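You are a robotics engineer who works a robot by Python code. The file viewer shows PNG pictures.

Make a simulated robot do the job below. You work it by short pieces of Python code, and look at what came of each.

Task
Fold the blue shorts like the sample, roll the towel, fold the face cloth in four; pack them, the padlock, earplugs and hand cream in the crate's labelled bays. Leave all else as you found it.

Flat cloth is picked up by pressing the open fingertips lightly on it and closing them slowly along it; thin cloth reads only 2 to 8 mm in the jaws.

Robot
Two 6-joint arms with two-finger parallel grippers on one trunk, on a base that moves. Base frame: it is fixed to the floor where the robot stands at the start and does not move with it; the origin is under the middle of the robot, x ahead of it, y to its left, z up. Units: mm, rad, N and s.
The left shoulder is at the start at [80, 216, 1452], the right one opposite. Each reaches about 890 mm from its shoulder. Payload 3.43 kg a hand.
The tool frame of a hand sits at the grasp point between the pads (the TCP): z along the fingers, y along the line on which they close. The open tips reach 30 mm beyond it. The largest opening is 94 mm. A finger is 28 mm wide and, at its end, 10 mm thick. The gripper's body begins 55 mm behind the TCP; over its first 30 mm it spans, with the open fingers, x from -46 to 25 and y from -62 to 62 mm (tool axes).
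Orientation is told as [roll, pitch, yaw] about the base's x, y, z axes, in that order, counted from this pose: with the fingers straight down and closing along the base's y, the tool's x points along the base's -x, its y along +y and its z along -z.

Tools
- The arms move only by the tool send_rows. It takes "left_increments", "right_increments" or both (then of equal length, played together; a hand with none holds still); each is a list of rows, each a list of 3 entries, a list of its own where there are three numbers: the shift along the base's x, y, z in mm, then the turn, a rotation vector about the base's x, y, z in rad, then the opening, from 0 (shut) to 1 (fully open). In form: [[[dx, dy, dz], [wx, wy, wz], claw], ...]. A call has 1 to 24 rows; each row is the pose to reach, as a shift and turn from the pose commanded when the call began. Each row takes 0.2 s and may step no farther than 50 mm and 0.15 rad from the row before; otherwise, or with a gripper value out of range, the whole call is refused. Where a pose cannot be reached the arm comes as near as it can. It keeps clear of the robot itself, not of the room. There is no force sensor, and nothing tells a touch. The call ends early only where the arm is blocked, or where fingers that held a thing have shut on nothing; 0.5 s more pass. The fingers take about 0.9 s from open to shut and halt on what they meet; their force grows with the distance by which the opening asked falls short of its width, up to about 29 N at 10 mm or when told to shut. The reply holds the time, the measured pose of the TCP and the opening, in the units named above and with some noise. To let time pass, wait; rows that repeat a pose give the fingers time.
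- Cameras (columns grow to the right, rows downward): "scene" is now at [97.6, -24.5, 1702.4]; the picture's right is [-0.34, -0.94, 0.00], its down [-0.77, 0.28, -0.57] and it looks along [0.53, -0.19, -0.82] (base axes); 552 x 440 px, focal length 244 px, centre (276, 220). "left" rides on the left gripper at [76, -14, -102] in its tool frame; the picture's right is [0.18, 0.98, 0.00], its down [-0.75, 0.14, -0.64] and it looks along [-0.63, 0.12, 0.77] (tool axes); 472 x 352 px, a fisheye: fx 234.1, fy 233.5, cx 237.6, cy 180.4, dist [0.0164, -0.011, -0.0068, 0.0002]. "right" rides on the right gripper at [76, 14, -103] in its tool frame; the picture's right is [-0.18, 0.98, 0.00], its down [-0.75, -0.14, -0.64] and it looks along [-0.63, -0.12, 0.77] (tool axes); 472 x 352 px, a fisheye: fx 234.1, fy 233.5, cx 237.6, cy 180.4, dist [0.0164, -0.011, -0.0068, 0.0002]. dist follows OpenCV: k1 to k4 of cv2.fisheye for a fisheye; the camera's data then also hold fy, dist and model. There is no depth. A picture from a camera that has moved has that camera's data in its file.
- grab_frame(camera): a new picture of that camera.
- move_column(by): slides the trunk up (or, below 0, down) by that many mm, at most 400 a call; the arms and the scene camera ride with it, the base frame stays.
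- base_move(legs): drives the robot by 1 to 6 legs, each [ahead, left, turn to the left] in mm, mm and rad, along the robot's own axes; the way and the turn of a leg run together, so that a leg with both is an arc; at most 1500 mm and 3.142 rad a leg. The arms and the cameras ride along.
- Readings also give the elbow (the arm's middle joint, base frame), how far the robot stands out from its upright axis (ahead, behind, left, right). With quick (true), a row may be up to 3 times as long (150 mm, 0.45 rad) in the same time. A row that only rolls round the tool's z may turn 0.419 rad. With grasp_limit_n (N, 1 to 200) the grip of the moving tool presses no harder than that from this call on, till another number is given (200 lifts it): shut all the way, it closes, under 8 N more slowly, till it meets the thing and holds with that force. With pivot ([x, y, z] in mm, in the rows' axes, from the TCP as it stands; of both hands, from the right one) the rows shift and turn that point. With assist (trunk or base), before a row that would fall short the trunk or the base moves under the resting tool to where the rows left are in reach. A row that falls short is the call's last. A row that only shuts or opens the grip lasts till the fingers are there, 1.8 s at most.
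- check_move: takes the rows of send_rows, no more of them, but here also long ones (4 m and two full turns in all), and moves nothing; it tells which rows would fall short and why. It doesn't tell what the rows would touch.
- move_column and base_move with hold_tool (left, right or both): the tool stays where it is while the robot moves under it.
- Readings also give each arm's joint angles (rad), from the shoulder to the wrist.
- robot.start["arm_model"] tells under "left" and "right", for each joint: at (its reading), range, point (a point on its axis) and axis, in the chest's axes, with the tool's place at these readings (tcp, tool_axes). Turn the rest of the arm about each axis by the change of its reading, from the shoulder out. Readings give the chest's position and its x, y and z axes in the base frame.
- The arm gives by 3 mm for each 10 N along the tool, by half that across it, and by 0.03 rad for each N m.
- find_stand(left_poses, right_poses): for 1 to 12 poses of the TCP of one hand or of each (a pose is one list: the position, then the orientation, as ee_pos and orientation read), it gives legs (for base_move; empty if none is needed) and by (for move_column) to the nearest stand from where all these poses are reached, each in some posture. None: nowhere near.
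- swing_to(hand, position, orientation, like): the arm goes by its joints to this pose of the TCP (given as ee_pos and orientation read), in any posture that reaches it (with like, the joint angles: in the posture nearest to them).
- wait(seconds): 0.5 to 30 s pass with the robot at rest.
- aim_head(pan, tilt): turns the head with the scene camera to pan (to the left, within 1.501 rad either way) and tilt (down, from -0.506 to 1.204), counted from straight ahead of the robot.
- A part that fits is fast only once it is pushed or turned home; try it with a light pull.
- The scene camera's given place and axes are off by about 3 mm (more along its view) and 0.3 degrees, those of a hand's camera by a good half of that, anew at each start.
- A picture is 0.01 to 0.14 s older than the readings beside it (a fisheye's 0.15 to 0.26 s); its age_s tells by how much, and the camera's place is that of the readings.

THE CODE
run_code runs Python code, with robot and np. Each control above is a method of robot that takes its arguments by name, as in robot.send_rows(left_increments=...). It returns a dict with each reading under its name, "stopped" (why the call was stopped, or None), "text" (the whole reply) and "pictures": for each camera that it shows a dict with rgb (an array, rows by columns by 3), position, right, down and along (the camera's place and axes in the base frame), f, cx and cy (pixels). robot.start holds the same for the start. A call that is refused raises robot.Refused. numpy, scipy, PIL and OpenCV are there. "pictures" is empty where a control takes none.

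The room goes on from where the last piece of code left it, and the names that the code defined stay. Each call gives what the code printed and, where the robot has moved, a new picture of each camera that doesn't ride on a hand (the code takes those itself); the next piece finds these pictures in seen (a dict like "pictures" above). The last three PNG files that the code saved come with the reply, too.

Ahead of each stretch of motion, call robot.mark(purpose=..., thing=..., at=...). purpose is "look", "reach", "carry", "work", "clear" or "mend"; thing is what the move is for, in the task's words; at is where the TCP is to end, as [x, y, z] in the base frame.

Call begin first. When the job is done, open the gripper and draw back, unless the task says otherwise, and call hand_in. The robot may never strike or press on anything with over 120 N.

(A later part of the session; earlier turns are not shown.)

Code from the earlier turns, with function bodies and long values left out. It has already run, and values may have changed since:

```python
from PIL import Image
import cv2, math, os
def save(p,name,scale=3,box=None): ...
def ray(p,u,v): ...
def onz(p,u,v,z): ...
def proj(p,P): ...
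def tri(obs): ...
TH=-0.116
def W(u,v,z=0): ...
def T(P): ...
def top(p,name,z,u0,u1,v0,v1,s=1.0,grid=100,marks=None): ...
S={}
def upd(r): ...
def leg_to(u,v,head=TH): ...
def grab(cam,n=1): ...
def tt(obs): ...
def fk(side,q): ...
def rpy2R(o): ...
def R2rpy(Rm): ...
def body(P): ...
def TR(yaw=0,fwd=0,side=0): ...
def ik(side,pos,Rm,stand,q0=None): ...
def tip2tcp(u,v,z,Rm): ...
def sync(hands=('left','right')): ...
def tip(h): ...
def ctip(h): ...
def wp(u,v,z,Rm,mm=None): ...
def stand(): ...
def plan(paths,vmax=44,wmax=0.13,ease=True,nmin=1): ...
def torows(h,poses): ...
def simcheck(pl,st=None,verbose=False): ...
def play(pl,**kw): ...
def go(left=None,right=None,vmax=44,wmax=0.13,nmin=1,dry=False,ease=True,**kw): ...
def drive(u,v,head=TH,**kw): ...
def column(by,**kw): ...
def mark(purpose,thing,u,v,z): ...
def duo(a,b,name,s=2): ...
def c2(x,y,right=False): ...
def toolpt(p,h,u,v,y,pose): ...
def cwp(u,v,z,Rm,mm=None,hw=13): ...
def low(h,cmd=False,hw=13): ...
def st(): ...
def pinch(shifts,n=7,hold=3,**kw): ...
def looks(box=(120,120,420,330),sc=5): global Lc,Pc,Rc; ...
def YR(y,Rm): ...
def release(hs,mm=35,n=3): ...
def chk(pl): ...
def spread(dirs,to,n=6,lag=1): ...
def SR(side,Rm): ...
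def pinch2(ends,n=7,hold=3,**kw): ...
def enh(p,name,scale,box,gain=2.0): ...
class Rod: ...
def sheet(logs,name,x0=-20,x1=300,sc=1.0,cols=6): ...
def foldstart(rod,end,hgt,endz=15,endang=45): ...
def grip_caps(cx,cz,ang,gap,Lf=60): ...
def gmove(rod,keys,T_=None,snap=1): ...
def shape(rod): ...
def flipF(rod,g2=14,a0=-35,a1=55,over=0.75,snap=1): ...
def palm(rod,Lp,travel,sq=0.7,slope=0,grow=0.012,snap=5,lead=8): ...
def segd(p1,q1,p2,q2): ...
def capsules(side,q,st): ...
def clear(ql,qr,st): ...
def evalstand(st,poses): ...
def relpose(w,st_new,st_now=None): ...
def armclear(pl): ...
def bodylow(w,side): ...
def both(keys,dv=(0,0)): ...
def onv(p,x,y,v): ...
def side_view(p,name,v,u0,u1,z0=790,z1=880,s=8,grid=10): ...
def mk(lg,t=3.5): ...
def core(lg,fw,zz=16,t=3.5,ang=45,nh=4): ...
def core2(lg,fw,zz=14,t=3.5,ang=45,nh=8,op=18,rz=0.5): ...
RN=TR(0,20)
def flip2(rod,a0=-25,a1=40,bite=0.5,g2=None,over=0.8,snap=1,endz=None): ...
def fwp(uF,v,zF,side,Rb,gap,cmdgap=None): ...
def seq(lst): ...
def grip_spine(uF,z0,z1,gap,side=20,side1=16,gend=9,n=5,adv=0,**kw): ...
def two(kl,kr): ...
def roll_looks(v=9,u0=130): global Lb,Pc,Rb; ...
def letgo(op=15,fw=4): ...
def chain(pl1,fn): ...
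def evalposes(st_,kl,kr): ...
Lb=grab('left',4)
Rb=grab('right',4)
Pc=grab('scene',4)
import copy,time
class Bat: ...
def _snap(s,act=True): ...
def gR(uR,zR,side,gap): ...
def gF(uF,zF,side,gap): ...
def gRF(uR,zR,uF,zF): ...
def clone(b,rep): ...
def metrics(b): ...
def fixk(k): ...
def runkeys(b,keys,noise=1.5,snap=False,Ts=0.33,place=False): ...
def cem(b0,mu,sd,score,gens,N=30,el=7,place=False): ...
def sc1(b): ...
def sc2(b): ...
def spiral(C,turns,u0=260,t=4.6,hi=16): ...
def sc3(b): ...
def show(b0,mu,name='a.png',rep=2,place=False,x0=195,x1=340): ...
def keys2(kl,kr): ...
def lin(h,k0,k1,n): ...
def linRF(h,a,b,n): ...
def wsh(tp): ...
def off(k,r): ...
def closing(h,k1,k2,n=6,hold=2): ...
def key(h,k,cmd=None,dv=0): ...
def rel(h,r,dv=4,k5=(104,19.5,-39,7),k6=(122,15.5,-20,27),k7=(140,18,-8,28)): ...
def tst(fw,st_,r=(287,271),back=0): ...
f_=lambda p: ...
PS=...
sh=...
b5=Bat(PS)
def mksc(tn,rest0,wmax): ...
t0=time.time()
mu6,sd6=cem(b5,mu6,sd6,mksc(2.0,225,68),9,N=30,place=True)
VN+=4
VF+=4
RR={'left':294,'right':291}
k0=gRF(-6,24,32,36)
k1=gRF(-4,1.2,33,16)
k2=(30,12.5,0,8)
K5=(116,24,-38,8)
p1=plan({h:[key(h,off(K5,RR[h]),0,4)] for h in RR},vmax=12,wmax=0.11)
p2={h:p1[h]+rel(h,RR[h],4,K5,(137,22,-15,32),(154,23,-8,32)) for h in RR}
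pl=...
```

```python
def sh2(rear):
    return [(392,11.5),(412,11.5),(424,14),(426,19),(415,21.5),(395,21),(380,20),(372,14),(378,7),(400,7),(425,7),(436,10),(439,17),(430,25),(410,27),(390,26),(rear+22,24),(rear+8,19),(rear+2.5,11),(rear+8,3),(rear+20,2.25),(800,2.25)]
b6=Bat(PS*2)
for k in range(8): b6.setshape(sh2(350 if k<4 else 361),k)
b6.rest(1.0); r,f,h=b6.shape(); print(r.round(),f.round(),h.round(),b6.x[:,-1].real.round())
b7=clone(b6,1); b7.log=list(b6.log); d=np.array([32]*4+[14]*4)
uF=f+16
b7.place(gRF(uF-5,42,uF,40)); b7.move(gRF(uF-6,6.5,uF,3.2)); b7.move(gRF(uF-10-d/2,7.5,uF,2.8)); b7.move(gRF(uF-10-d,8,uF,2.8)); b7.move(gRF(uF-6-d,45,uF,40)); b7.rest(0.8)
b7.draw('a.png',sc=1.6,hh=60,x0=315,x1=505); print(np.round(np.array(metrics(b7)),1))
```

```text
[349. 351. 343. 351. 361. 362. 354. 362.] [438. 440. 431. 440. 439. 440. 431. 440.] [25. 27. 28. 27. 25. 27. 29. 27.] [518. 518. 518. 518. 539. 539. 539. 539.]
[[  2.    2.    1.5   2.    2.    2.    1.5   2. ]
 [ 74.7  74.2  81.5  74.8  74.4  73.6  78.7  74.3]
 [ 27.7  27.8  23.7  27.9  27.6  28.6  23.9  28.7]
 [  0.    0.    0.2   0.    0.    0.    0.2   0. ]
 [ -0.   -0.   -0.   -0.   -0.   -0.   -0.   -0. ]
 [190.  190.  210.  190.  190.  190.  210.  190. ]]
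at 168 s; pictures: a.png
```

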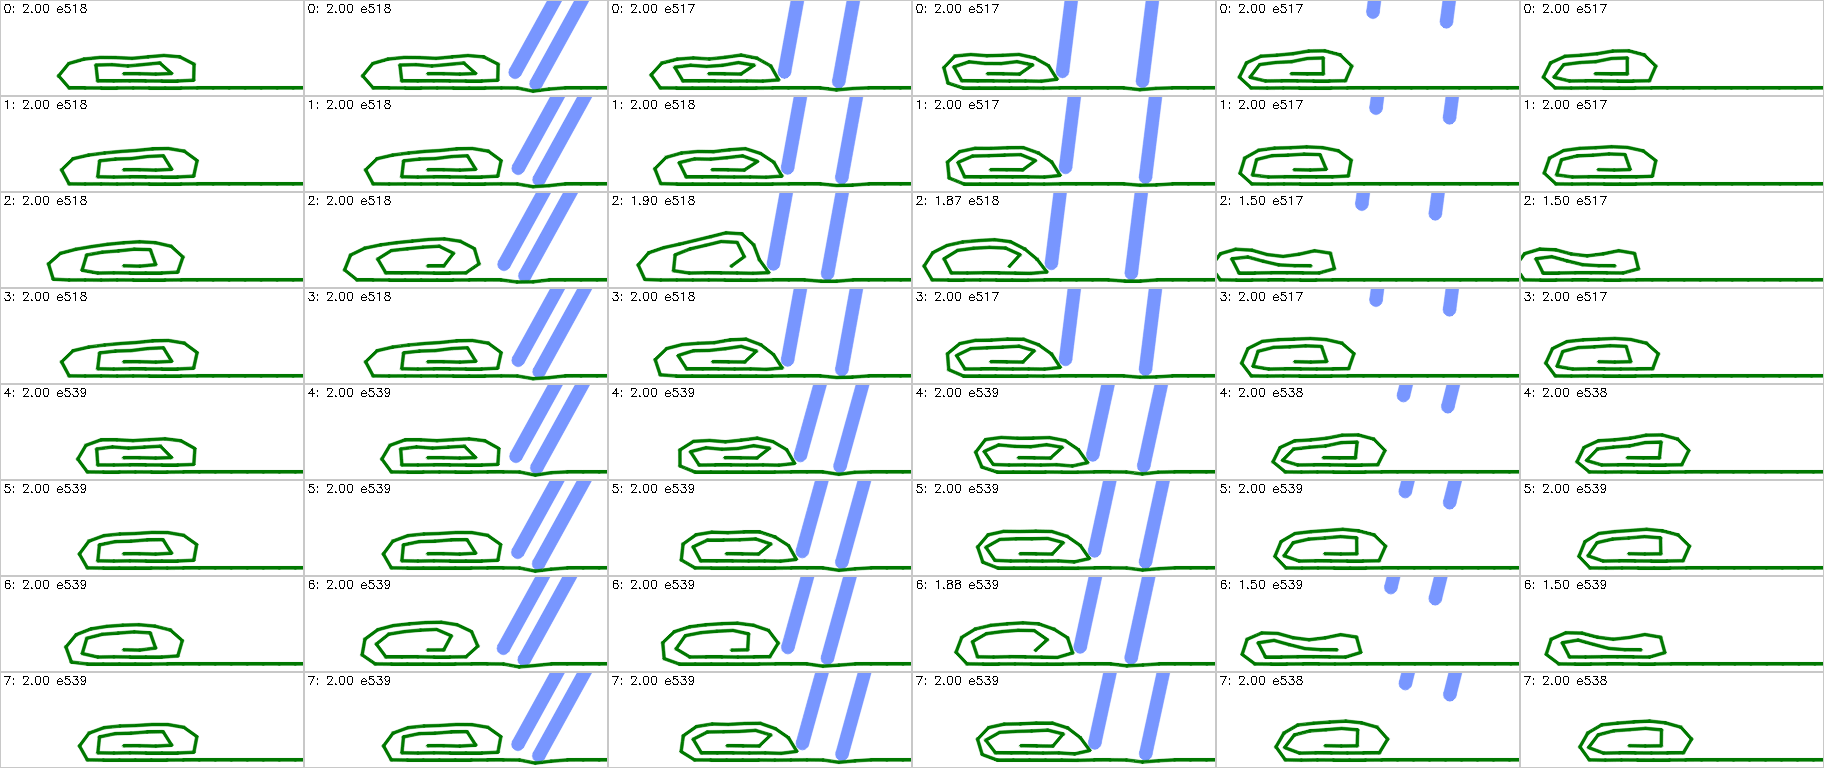

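```python
def tst2(fw,vf,st_,kl,kr):
    ql=S['left_joint angles'];qr=S['right_joint angles'];out=[]
    for a,c in zip(kl,kr):
        wl=cwp(a[0],VN+4,800+a[1],SR(a[2],RN)); wr=cwp(c[0],vf,800+c[1],SR(c[2],TR(0,fw)))
        ql,el,_=ik('left',wl[0],wl[1],st_,ql); qr,er,_=ik('right',wr[0],wr[1],st_,qr)
        out.append((round(max(el,er)),round(clear(ql,qr,st_)),round(float(ql[0]),2),round(float(qr[3]),2),round(float(qr[5]),2)))
    print(fw,vf,np.round(st_,2)); print('  ',out)
kl=[(380,45,5),(376,9,22),(376,9,22),(376,9,22),(392,14,0),(470,26,-38),(505,24,-8)]
kr=[(452,6,-25),(430,6,-7),(365,45,10),(350,9,22),(366,14,0),(444,26,-38),(480,24,-8)]
for fw,vf,st_ in [(10,222,(730,-236,.74,1326)),(12,222,(730,-225,.74,1326)),(15,222,(732,-230,.74,1326)),(10,222,(715,-230,.66,1326))]: tst2(fw,vf,st_,kl,kr)
print(S['stands out'])
```

```text
10 222 [ 730.   -236.      0.74 1326.  ]
   [(0, 83, -0.26, 1.82, -1.4), (0, 67, -0.1, 1.61, -1.66), (0, 42, -0.1, 1.14, -1.84), (1, 50, -0.1, 0.22, -1.53), (0, 52, -0.35, 1.28, -1.69), (0, 51, -1.03, 1.89, -1.22), (0, 48, -0.8, 1.82, -1.74)]
12 222 [ 730.   -225.      0.74 1326.  ]
   [(0, 80, -0.25, 1.85, -1.38), (0, 63, -0.08, 1.64, -1.66), (0, 37, -0.08, 1.18, -1.85), (0, 48, -0.08, 0.45, -1.64), (0, 47, -0.34, 1.31, -1.69), (0, 47, -1.04, 1.92, -1.19), (0, 45, -0.81, 1.85, -1.72)]
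15 222 [ 732.   -230.      0.74 1326.  ]
   [(0, 75, -0.25, 1.85, -1.34), (0, 57, -0.09, 1.64, -1.63), (0, 31, -0.09, 1.19, -1.82), (0, 42, -0.09, 0.46, -1.63), (0, 41, -0.34, 1.31, -1.66), (0, 41, -1.03, 1.92, -1.15), (0, 37, -0.8, 1.85, -1.69)]
10 222 [ 715.   -230.      0.66 1326.  ]
   [(0, 83, -0.21, 1.81, -1.4), (0, 67, -0.03, 1.6, -1.66), (0, 42, -0.03, 1.13, -1.83), (2, 49, -0.03, 0.22, -1.52), (0, 52, -0.31, 1.27, -1.68), (0, 51, -1.04, 1.88, -1.22), (0, 48, -0.8, 1.81, -1.73)]
[550.0, 400.0, 350.0, 380.0]
at 168 s; pictures: none, as the robot has not moved
```

```python
mark('work','towel: cinch the roll',440,230,806)
drive(733,-229,TH+0.74,hold_tool='both')
RF=TR(0,12); VF=222; VN=49
def gPin(uF,zp,side,gap): return gF(uF,zp+8*math.sin(math.radians(abs(side))),side,gap)
uF=459
p1=go(left=[key('left',(396,50,0,42)),key('left',(388,47,6,42))],right=[key('right',(456,40,-18,6)),key('right',gPin(uF,2.6,-20,6))],vmax=20,dry=True)
sp=[(-20,6),(-15,10),(-12,15),(-9.5,21),(-8,27),(-6.8,33),(-6,38),(-6,38)]
rows=[key('right',gPin(uF,2.6,sd_,g),sp[min(i+1,7)][1]) for i,(sd_,g) in enumerate(sp)]
pl={'left':p1['left']+[p1['left'][-1]]*len(rows),'right':p1['right']+rows}
pl=chain(pl,lambda:plan(dict(left=[key('left',(386,47,6,42)),key('left',(383,46,8,42))],right=[key('right',(440,40,-6,40)),key('right',(385,50,6,42))]),vmax=26))
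simcheck(pl); armclear(pl)
if chk(pl): play(pl)
st(); roll_looks(8,320)
```

```text
base None [ 731.734 -228.243    0.736 1326.2  ] t 170.2
left rows 7 ik err [0, 0, 0, 0, 0, 0, 0] min elbow z 962 max dq 0.06 end q [-0.26 -0.02  0.    2.05  0.25 -1.75 -0.38]
right rows 7 ik err [0, 0, 0, 0, 0, 0, 0] min elbow z 966 max dq 0.11 end q [-0.23  0.05  0.    1.82  0.02 -1.47  1.  ]
left rows 20 ik err [0, 0, 0, 0, 0, 0, 0, 0, 0, 0, 0, 0, 0, 0, 0, 0, 0, 0, 0, 0] min elbow z 962 max dq 0.06 end q [-0.22 -0.    0.    2.02  0.29 -1.77 -0.4 ]
right rows 20 ik err [0, 0, 0, 0, 0, 0, 0, 0, 0, 0, 0, 0, 0, 0, 0, 0, 0, 0, 0, 0] min elbow z 966 max dq 0.18 end q [-0.42  0.5   0.    1.36 -0.24 -1.86  1.07]
clear [31, 42, 48, 54, 59, 67, 73, 73, 66, 62, 59, 56, 55, 54, 54, 50, 50, 47, 43, 41]
every row is in reach
left tip [382.7  61.5 850.4] cmd [382.4  61.2 850.4] w 40.9 t 174.6
right tip [385.3 234.2 853. ] cmd [384.7 234.7 852.7] w 41.2 t 174.6
left low [383.3  49.2 846.1] cmd [383.  49. 846.] w 40.9 q [-0.23, 0.005, 0.0, 2.018, 0.288, -1.772, -0.393]
right low [385.6 221.5 850.3] cmd [385. 222. 850.] w 41.2 q [-0.414, 0.496, 0.0, 1.37, -0.243, -1.866, 1.075]
at 175 s; pictures: scene, b.png, a.png, c.png
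```

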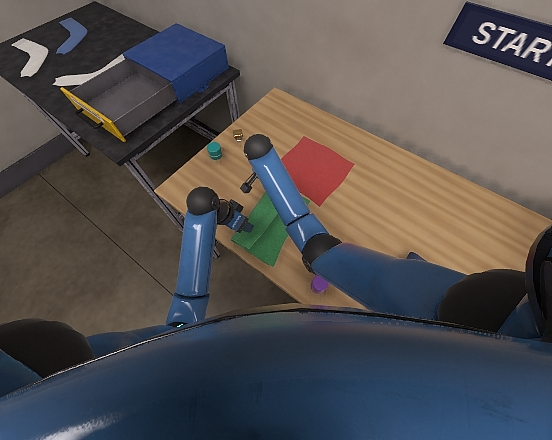

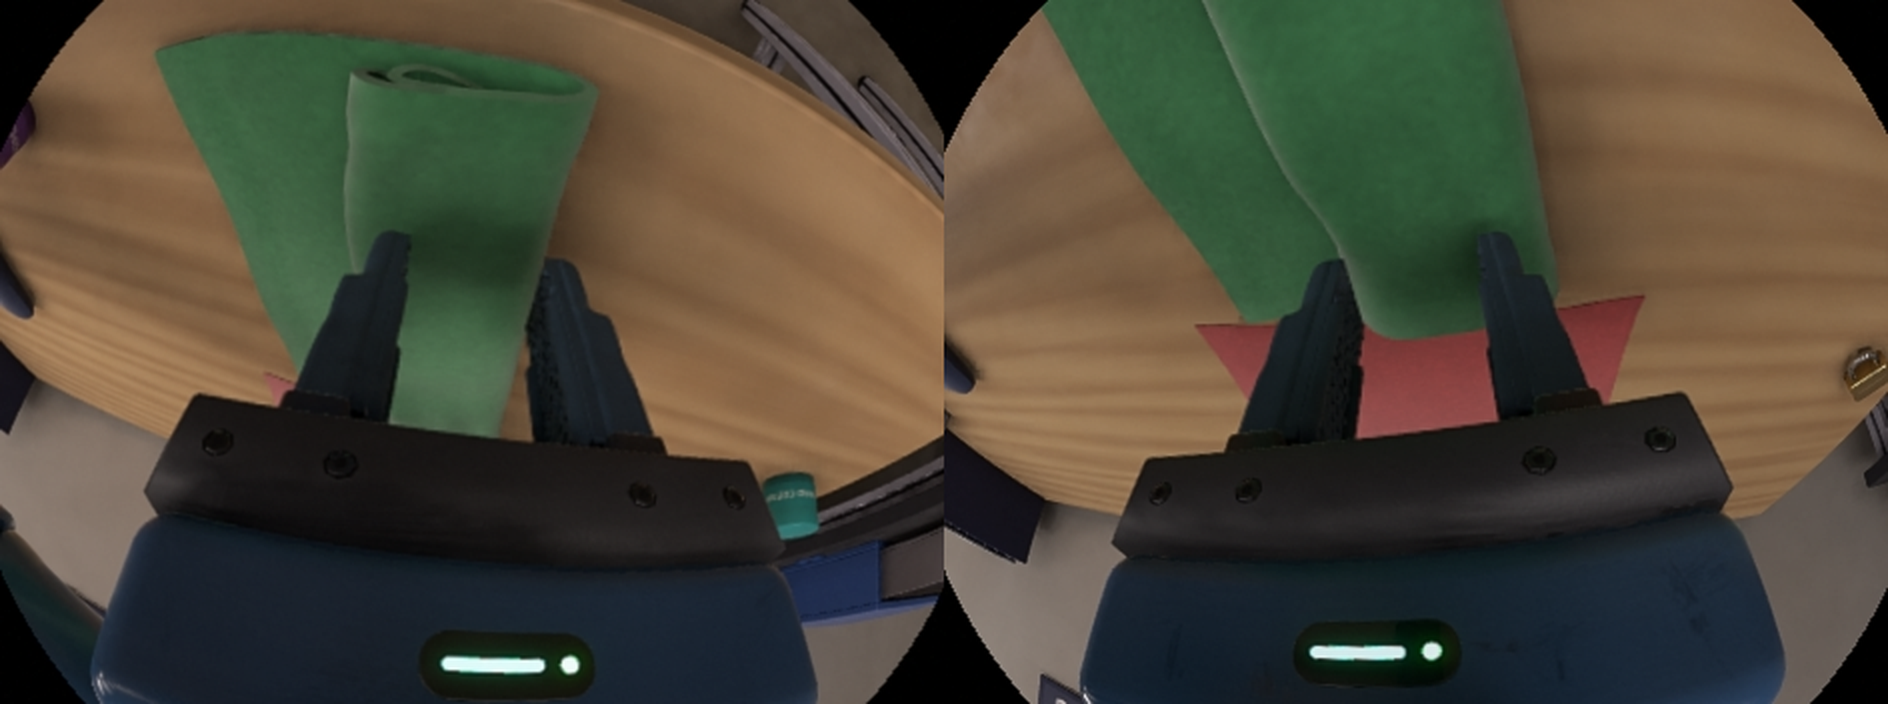

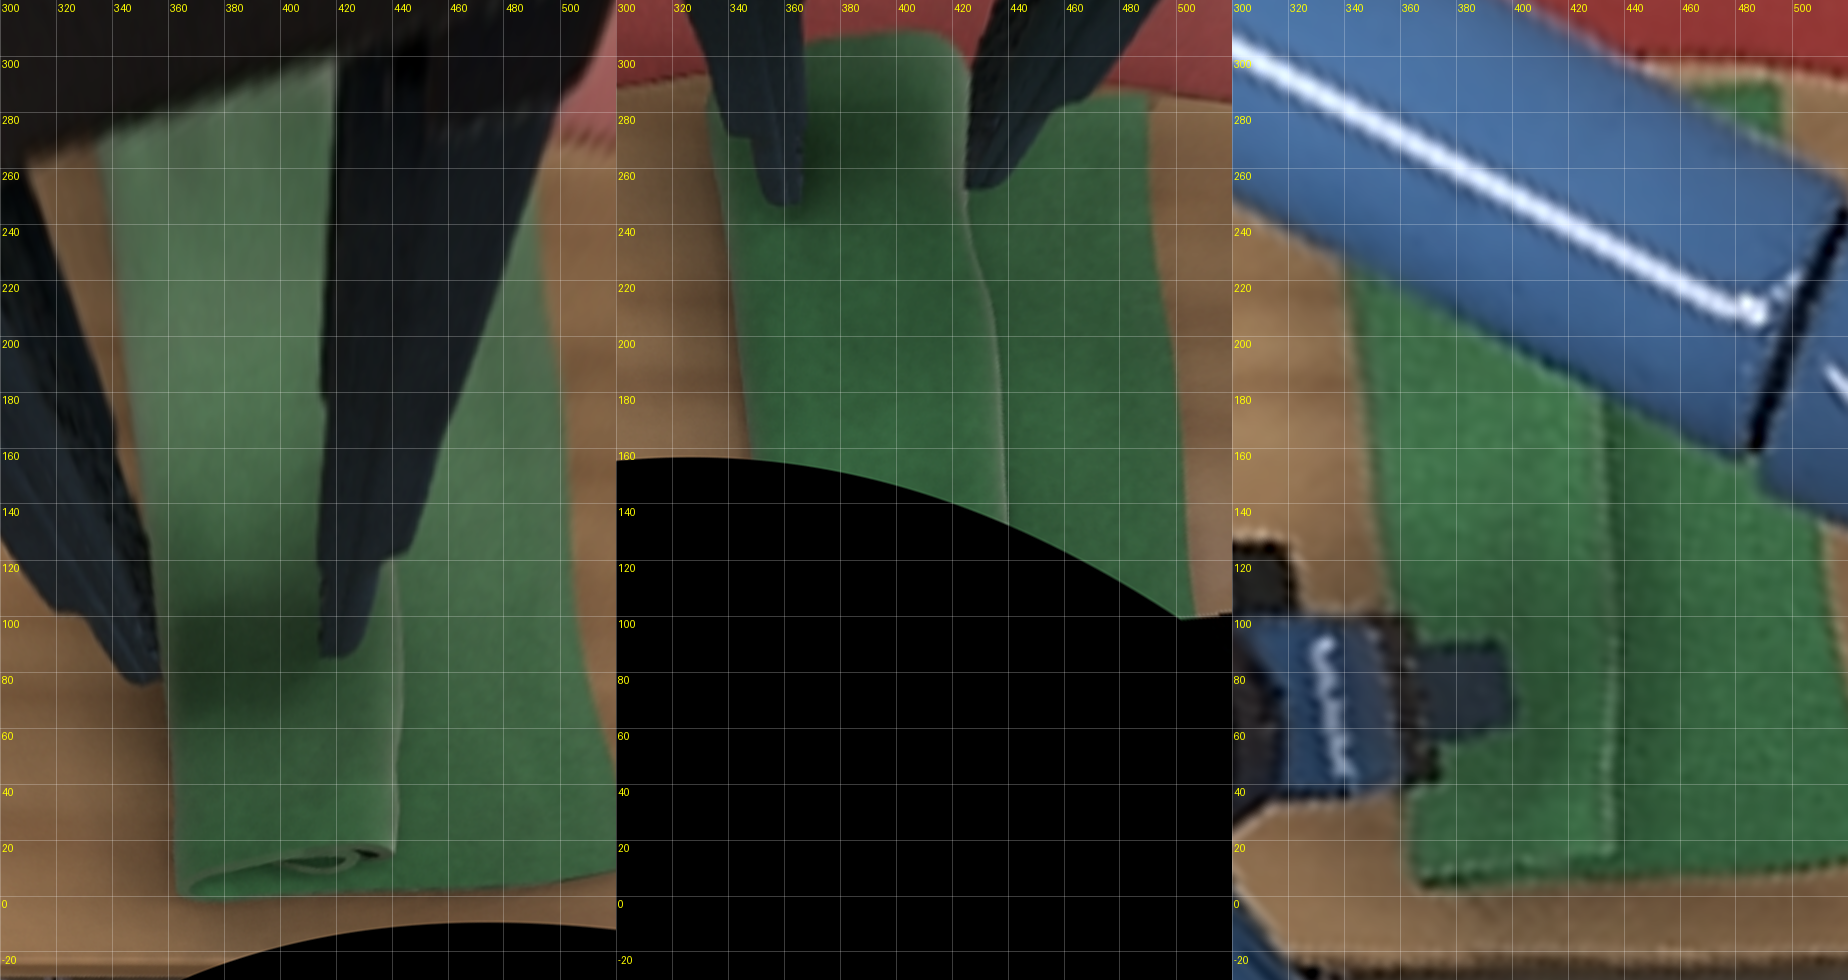

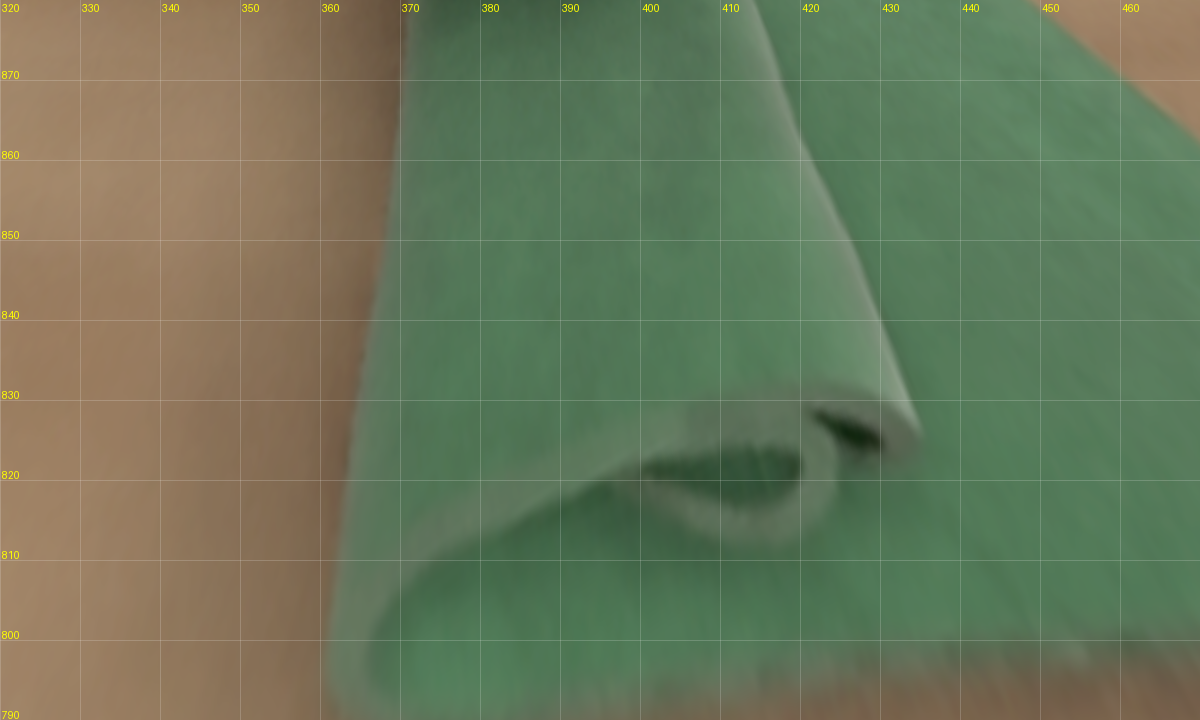

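```python
PS=[dict(lg=13,mt=.3,mf=2),dict(lg=14,mt=.45,mc=.7,mf=2),dict(lg=14.4,mt=.35,mc=.9,mf=1.2),dict(lg=13.6,mc=1.0,mt=.4,mf=2.5)]
b8=Bat(PS,L=400); 
for k,rr in enumerate((357,361,358,360)): b8.setshape(sh2(rr),k)
b8.rest(1.0); b8.r0=b8.shape()[0]; print(b8.r0,np.round(np.array(metrics(b8)),1),b8.x[:,-1].real-b8.r0)
mu7=np.array([gRF(-4,1.2,40,18),(36,14,0,5),(52,34,-11,5),(92,36,-28,5),(116,24,-39,5),(137,24,-15,34),(152,26,-8,32)],float)
sd7=np.array([(4,2,4,8),(6,3,7,1),(7,6,10,1),(9,6,10,1),(9,5,5,1),(7,4,10,6),(10,5,10,6)],float)
t0=time.time(); mu7,sd7=cem(b8,mu7,sd7,mksc(2.5,150,72),10,N=30,place=True); print(time.time()-t0); print(fixk(mu7).round(1))
bb=show(b8,mu7,'b.png',2,True,345,555)
```

```text
[358.06505774 362.0861066  352.02622699 361.51463642] [[  2.    2.    2.    2. ]
 [ 79.7  77.8  79.1  78.3]
 [ 24.7  26.6  27.9  26.1]
 [  0.1   0.    0.    0. ]
 [ -0.   -0.   -0.   -0. ]
 [160.  160.  170.  160. ]] [155.47827487 157.20823362 162.92532678 156.49070322]
Traceback (most recent call last):
  File "code91", line 10, in runkeys
    for j in range(keys.shape[1]): b.move(keys[:,j]+off,Ts,snap)
                                   ~~~~~~^^^^^^^^^^^^^^^^^^^^^^^
  File "code87", line 68, in move
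    s.gap=np.maximum(s.g[:,3],s.gap+rate); s.step()
                                           ~~~~~~^^
  File "code87", line 31, in step
    if s.k%15==0: s.pairs()
                  ~~~~~~~^^
  File "code87", line 23, in pairs
    mid=(s.x[:,1:]+s.x[:,:-1])/2; m=(np.abs(s.x[:,:,None]-mid[:,None,:])<s.ds/2+s.t+3)&s.ok
                                    ~~~~~~~~~~~~~~~~~~~~~~~~~~~~~~~~~~~~~~~~~~~~~~~~~~^~~~~
ValueError: operands could not be broadcast together with shapes (120,41,40) (43,42)
at 175 s; pictures: none, as the robot has not moved
```

```python
def clone(b,rep):
    c=Bat(b.P*rep,L=(b.n-1)*b.ds,ds=b.ds,t=b.t)
    for k in('x','v','th0','st','g'): setattr(c,k,np.tile(getattr(b,k),(rep,1)))
    c.gap=np.tile(b.gap,rep); c.sf=np.tile(b.sf,(1,rep,1)); c.A0,c.up0=c.fingers()
    if hasattr(b,'Kk'): b.sc[b.Kk,b.I,b.J]=b.ft
    c.sc=np.tile(b.sc,(rep,1,1)); return c
t0=time.time(); mu7,sd7=cem(b8,mu7,sd7,mksc(2.5,150,72),10,N=30,place=True); print(time.time()-t0); print(fixk(mu7).round(1))
bb=show(b8,mu7,'b.png',2,True,345,555)
```

```text
0 mean cand 2.47 best 2.84 med 2.45
1 mean cand 2.74 best 2.81 med 2.69
2 mean cand 2.87 best 2.87 med 2.54
3 mean cand 2.8 best 2.86 med 2.73
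4 mean cand 2.84 best 2.89 med 2.51
5 mean cand 2.82 best 2.9 med 2.75
6 mean cand 2.87 best 2.9 med 2.79
7 mean cand 2.92 best 2.92 med 2.82
8 mean cand 2.9 best 2.9 med 2.81
9 mean cand 2.9 best 2.93 med 2.81
155.99693083763123
[[ 17.9  10.8  20.7  51. ]
 [ 36.   12.6   4.7   5.7]
 [ 39.8  38.2  -9.8   6.3]
 [ 87.8  38.6 -39.6   6.3]
 [113.6  21.9 -36.4   5.3]
 [135.4  22.7 -12.2  33.6]
 [170.6  15.2 -19.8  36.1]]
[[ 2.5  2.5  2.6  2.5  2.5  2.5  2.6  2.5]
 [78.1 77.4 75.5 76.9 78.5 76.9 75.2 77.2]
 [28.  29.2 31.  28.7 28.3 28.9 31.1 28.4]
 [ 0.   0.   0.   0.   0.   0.   0.   0. ]
 [-0.  -0.  -0.  -0.  -0.  -0.  -0.  -0. ]
 [80.  80.  90.  80.  80.  80.  90.  80. ]]
at 175 s; pictures: b.png
```

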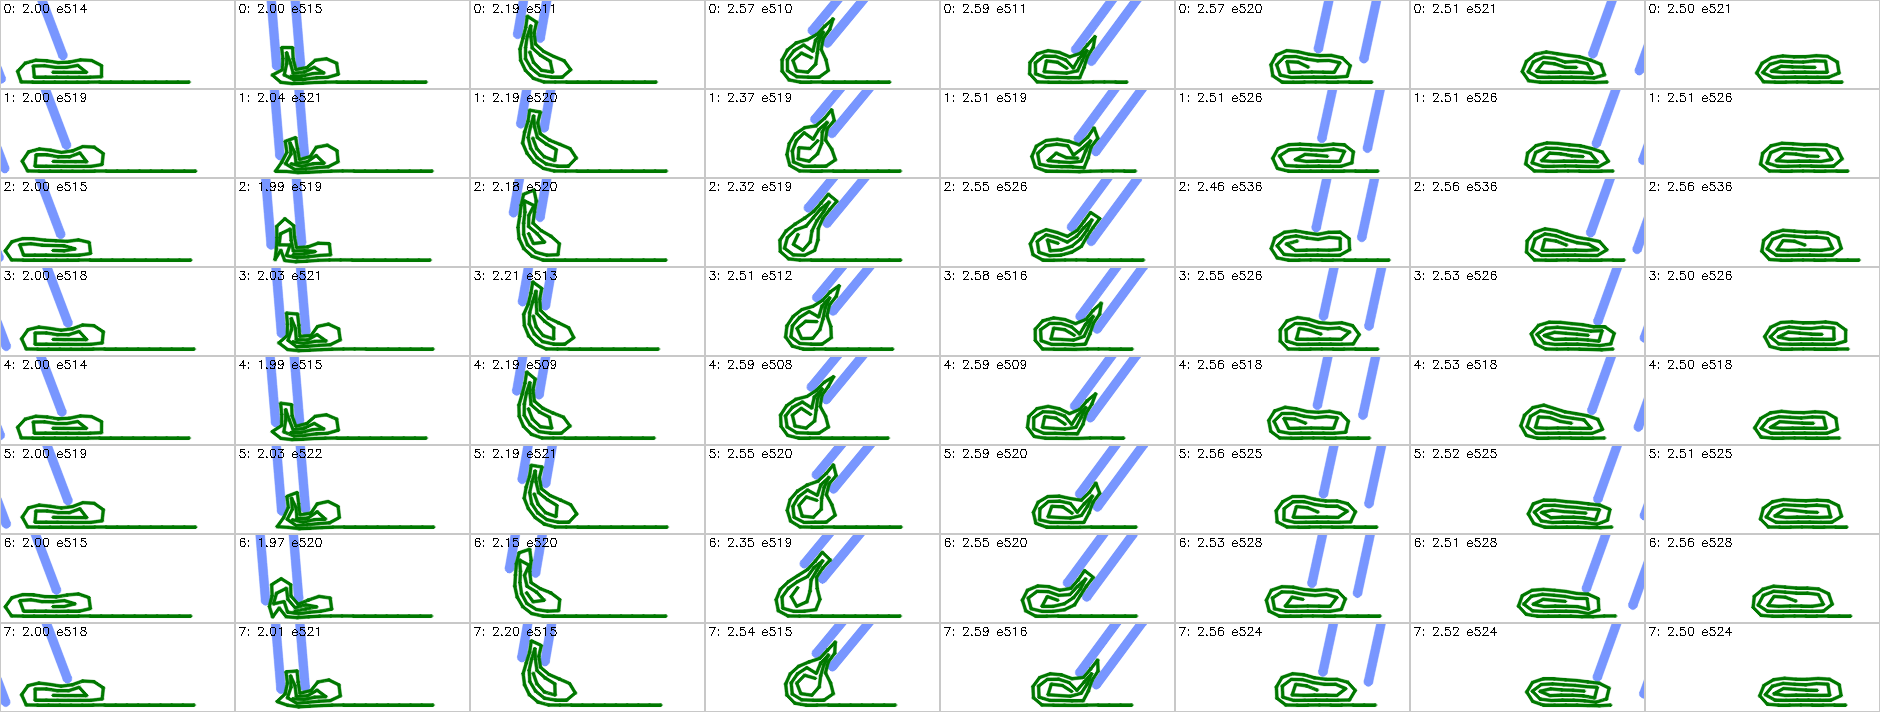

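```python
mark('work','towel: roll',450,135,836)
RR={'left':360,'right':340}
k0=gRF(-7,26,41,41); k1=gRF(-5,1.2,42,20); km=gRF(9,2,41,15.5); k2=(37,14.5,4,9)
def closing3(h,ks,ts,n=7,hold=2,dv=0):
    ks=np.array(ks,float); rows=[]
    for i in range(1,n+1):
        tl=np.clip((i-0.7)/(n-0.7),0,1); k=[np.interp(tl,ts,ks[:,j]) for j in range(4)]
        rows.append(key(h,k,max(0,ks[0,3]*(1-i/n)),dv))
    return rows+[rows[-1]]*hold
p1=go(**{h:[key(h,off(k,RR[h])) for k in (k0,k1)] for h in RR},vmax=18,wmax=0.12,dry=True)
pl={h:p1[h]+closing3(h,[off(k,RR[h]) for k in(k1,km,k2)],[0,0.38,1]) for h in RR}
simcheck(pl); armclear(pl)
if chk(pl):
    play(pl); st()
    if min(S['left_width'],S['right_width'])>6:
        pl=plan({h:[key(h,off(k,RR[h]),0,dv) for k,dv in (((36,22,0,0),0),((43,36,-11,0),-1),((66,40,-23,0),-3),((88,37,-32,0),-4))] for h in RR},vmax=17)
        if chk(pl): play(pl)
st(); roll_looks(8,370)
```

```text
left rows 5 ik err [0, 0, 0, 0, 0] min elbow z 964 max dq 0.07 end q [-0.09  0.05  0.    1.81  0.52 -1.76 -0.46]
right rows 5 ik err [0, 0, 0, 0, 0] min elbow z 1040 max dq 0.21 end q [-0.48  0.85  0.    0.55 -0.33 -1.68  1.18]
left rows 14 ik err [0, 0, 0, 0, 0, 0, 0, 0, 0, 0, 0, 0, 0, 0] min elbow z 962 max dq 0.09 end q [-0.3  -0.06  0.    1.99  0.21 -1.64 -0.38]
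right rows 14 ik err [0, 0, 0, 0, 0, 0, 0, 0, 0, 0, 0, 0, 0, 0] min elbow z 1024 max dq 0.25 end q [-0.42  0.49  0.    1.27 -0.22 -1.73  1.11]
clear [42, 45, 47, 46, 46, 46, 46, 46, 46, 47, 48, 48, 48, 48]
every row is in reach
left tip [397.   61.6 819.9] cmd [396.7  61.2 818.9] w 7.9 t 177.6
right tip [377.5 234.3 818.4] cmd [376.8 234.7 817.2] w 8.9 t 177.6
left low [397.3  49.3 815.4] cmd [397.   49.  814.5] w 7.9 q [-0.309, -0.054, 0.0, 1.988, 0.204, -1.641, -0.375]
right low [377.7 221.6 815.8] cmd [377.  222.  814.5] w 8.9 q [-0.414, 0.485, 0.0, 1.281, -0.222, -1.744, 1.108]
every row is in reach
left tip [450.2  57.8 840.7] cmd [450.4  57.2 840.8] w 7.6 t 179.6
right tip [429.5 230.5 839.8] cmd [429.4 230.7 839.3] w 8.2 t 179.6
left low [447.8  45.6 836.9] cmd [448.  45. 837.] w 7.6 q [-0.904, -0.15, 0.0, 2.044, -0.576, -1.576, -0.042]
right low [428.1 217.8 837.5] cmd [428. 218. 837.] w 8.2 q [-0.204, 0.009, 0.0, 1.902, 0.141, -1.335, 1.011]
at 180 s; pictures: scene, b.png, a.png, c.png
```

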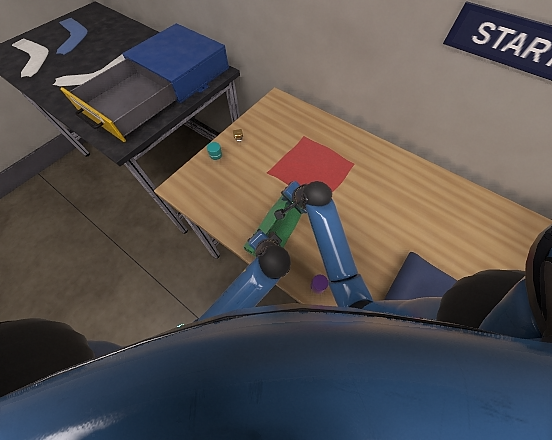

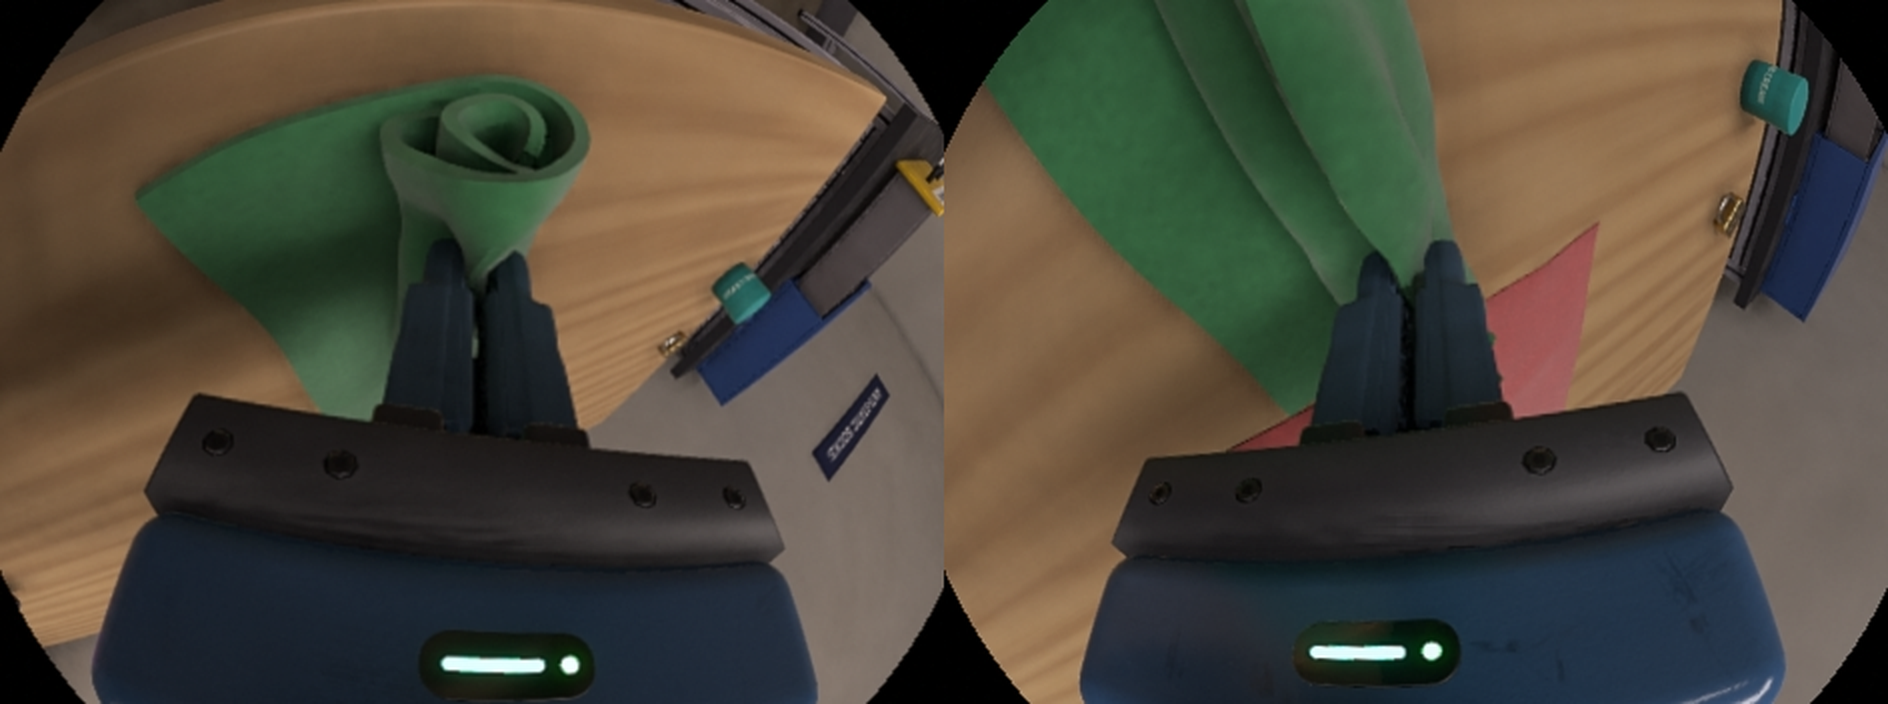

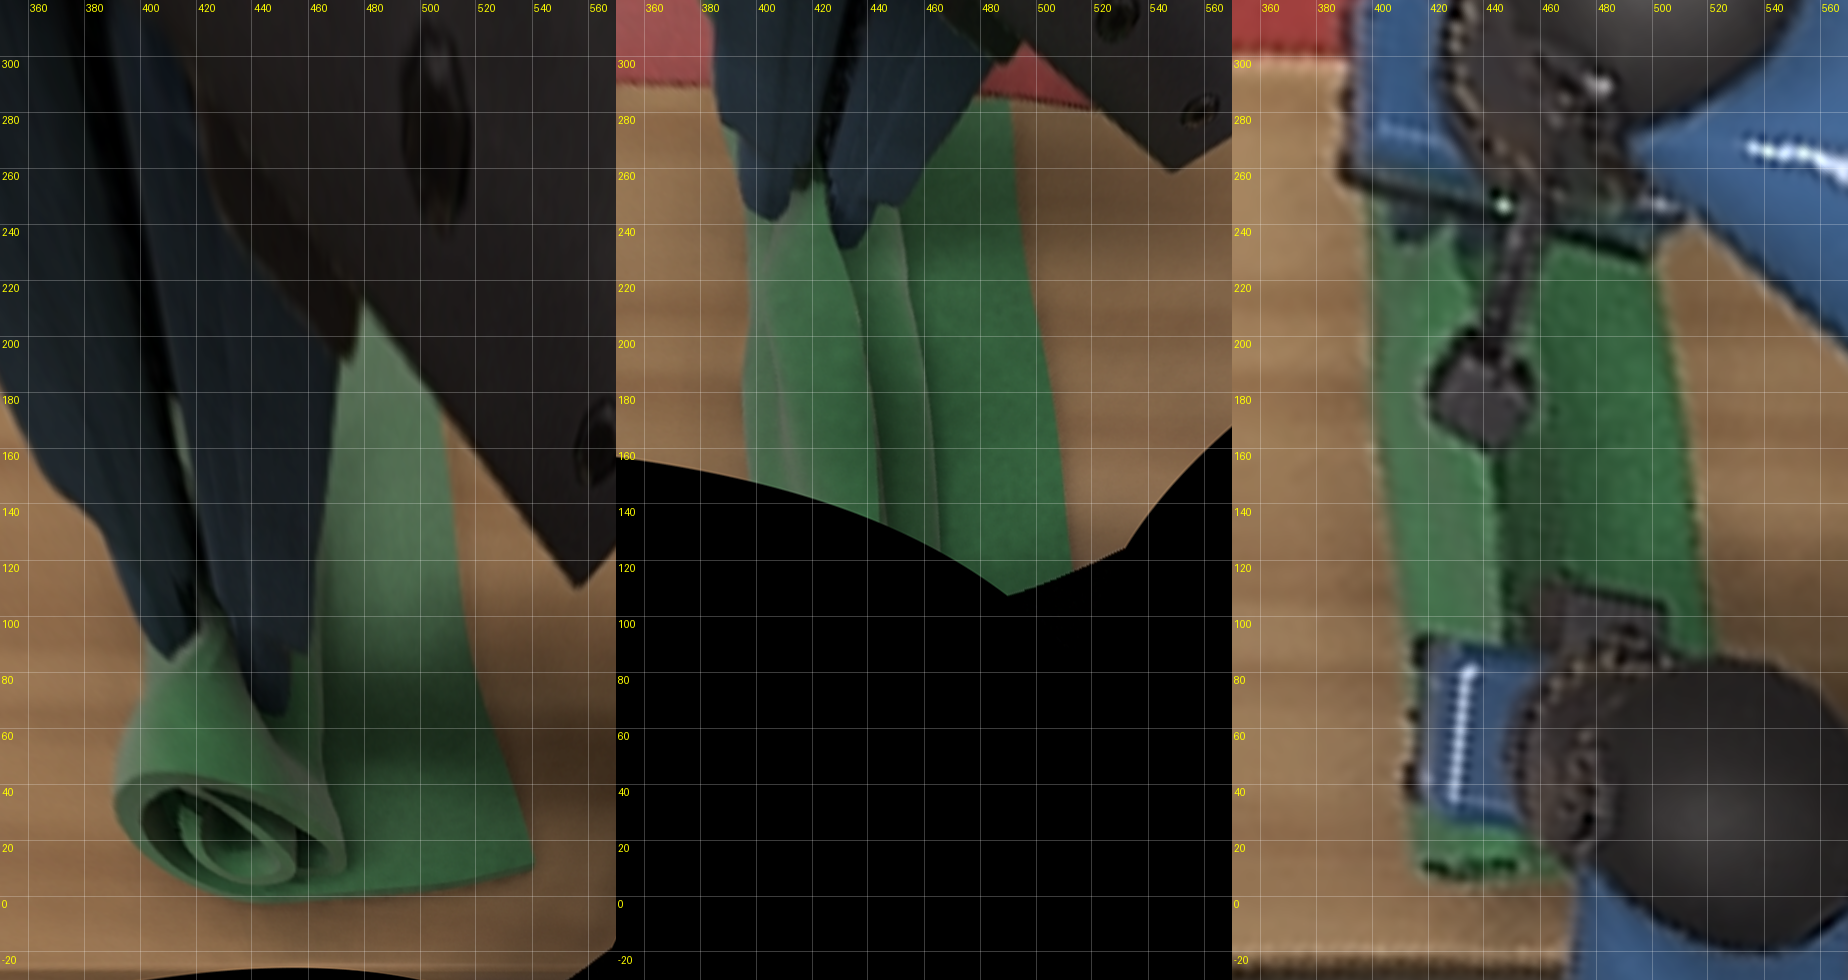

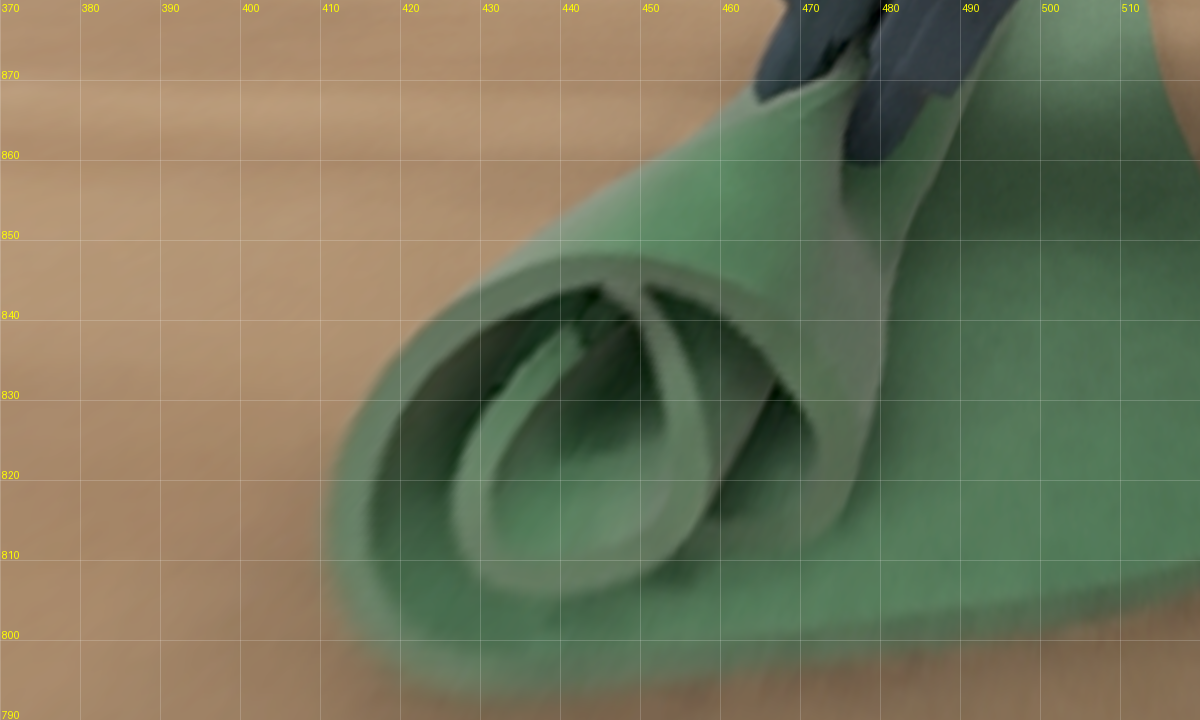

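```python
pl=plan({h:[key(h,off(k,RR[h]),0,dv) for k,dv in (((106,34,-35,0),-5),((121,26,-37,0),-5))] for h in RR},vmax=14)
simcheck(pl)
if chk(pl): play(pl)
st(); roll_looks(6,390)
```

```text
left rows 4 ik err [0, 0, 0, 0] min elbow z 962 max dq 0.06 end q [-1.06 -0.13  0.    1.96 -0.7  -1.62  0.1 ]
right rows 4 ik err [0, 0, 0, 0] min elbow z 962 max dq 0.04 end q [-0.12 -0.11  0.    1.95  0.25 -1.21  0.92]
left hand would fall short: row 4 (row 4: the arm would meet the robot's body; short by 6.0 mm and 0.017 rad; no clear posture reaches the last pose from here; it does with the base -100.0 mm ahead and 0.0 to the left; it does with the tool turned by [-0.244, 0.087, -0.07] rad about the base axes; with assist the robot looks for a place from which the rows are in reach)
left low [447.8  45.6 836.9] cmd [448.  45. 837.] w 7.6 q [-0.904, -0.15, 0.0, 2.044, -0.576, -1.576, -0.042]
right low [428.1 217.8 837.5] cmd [428. 218. 837.] w 8.2 q [-0.204, 0.009, 0.0, 1.902, 0.141, -1.335, 1.011]
at 180 s; pictures: scene, b.png, a.png, c.png
```

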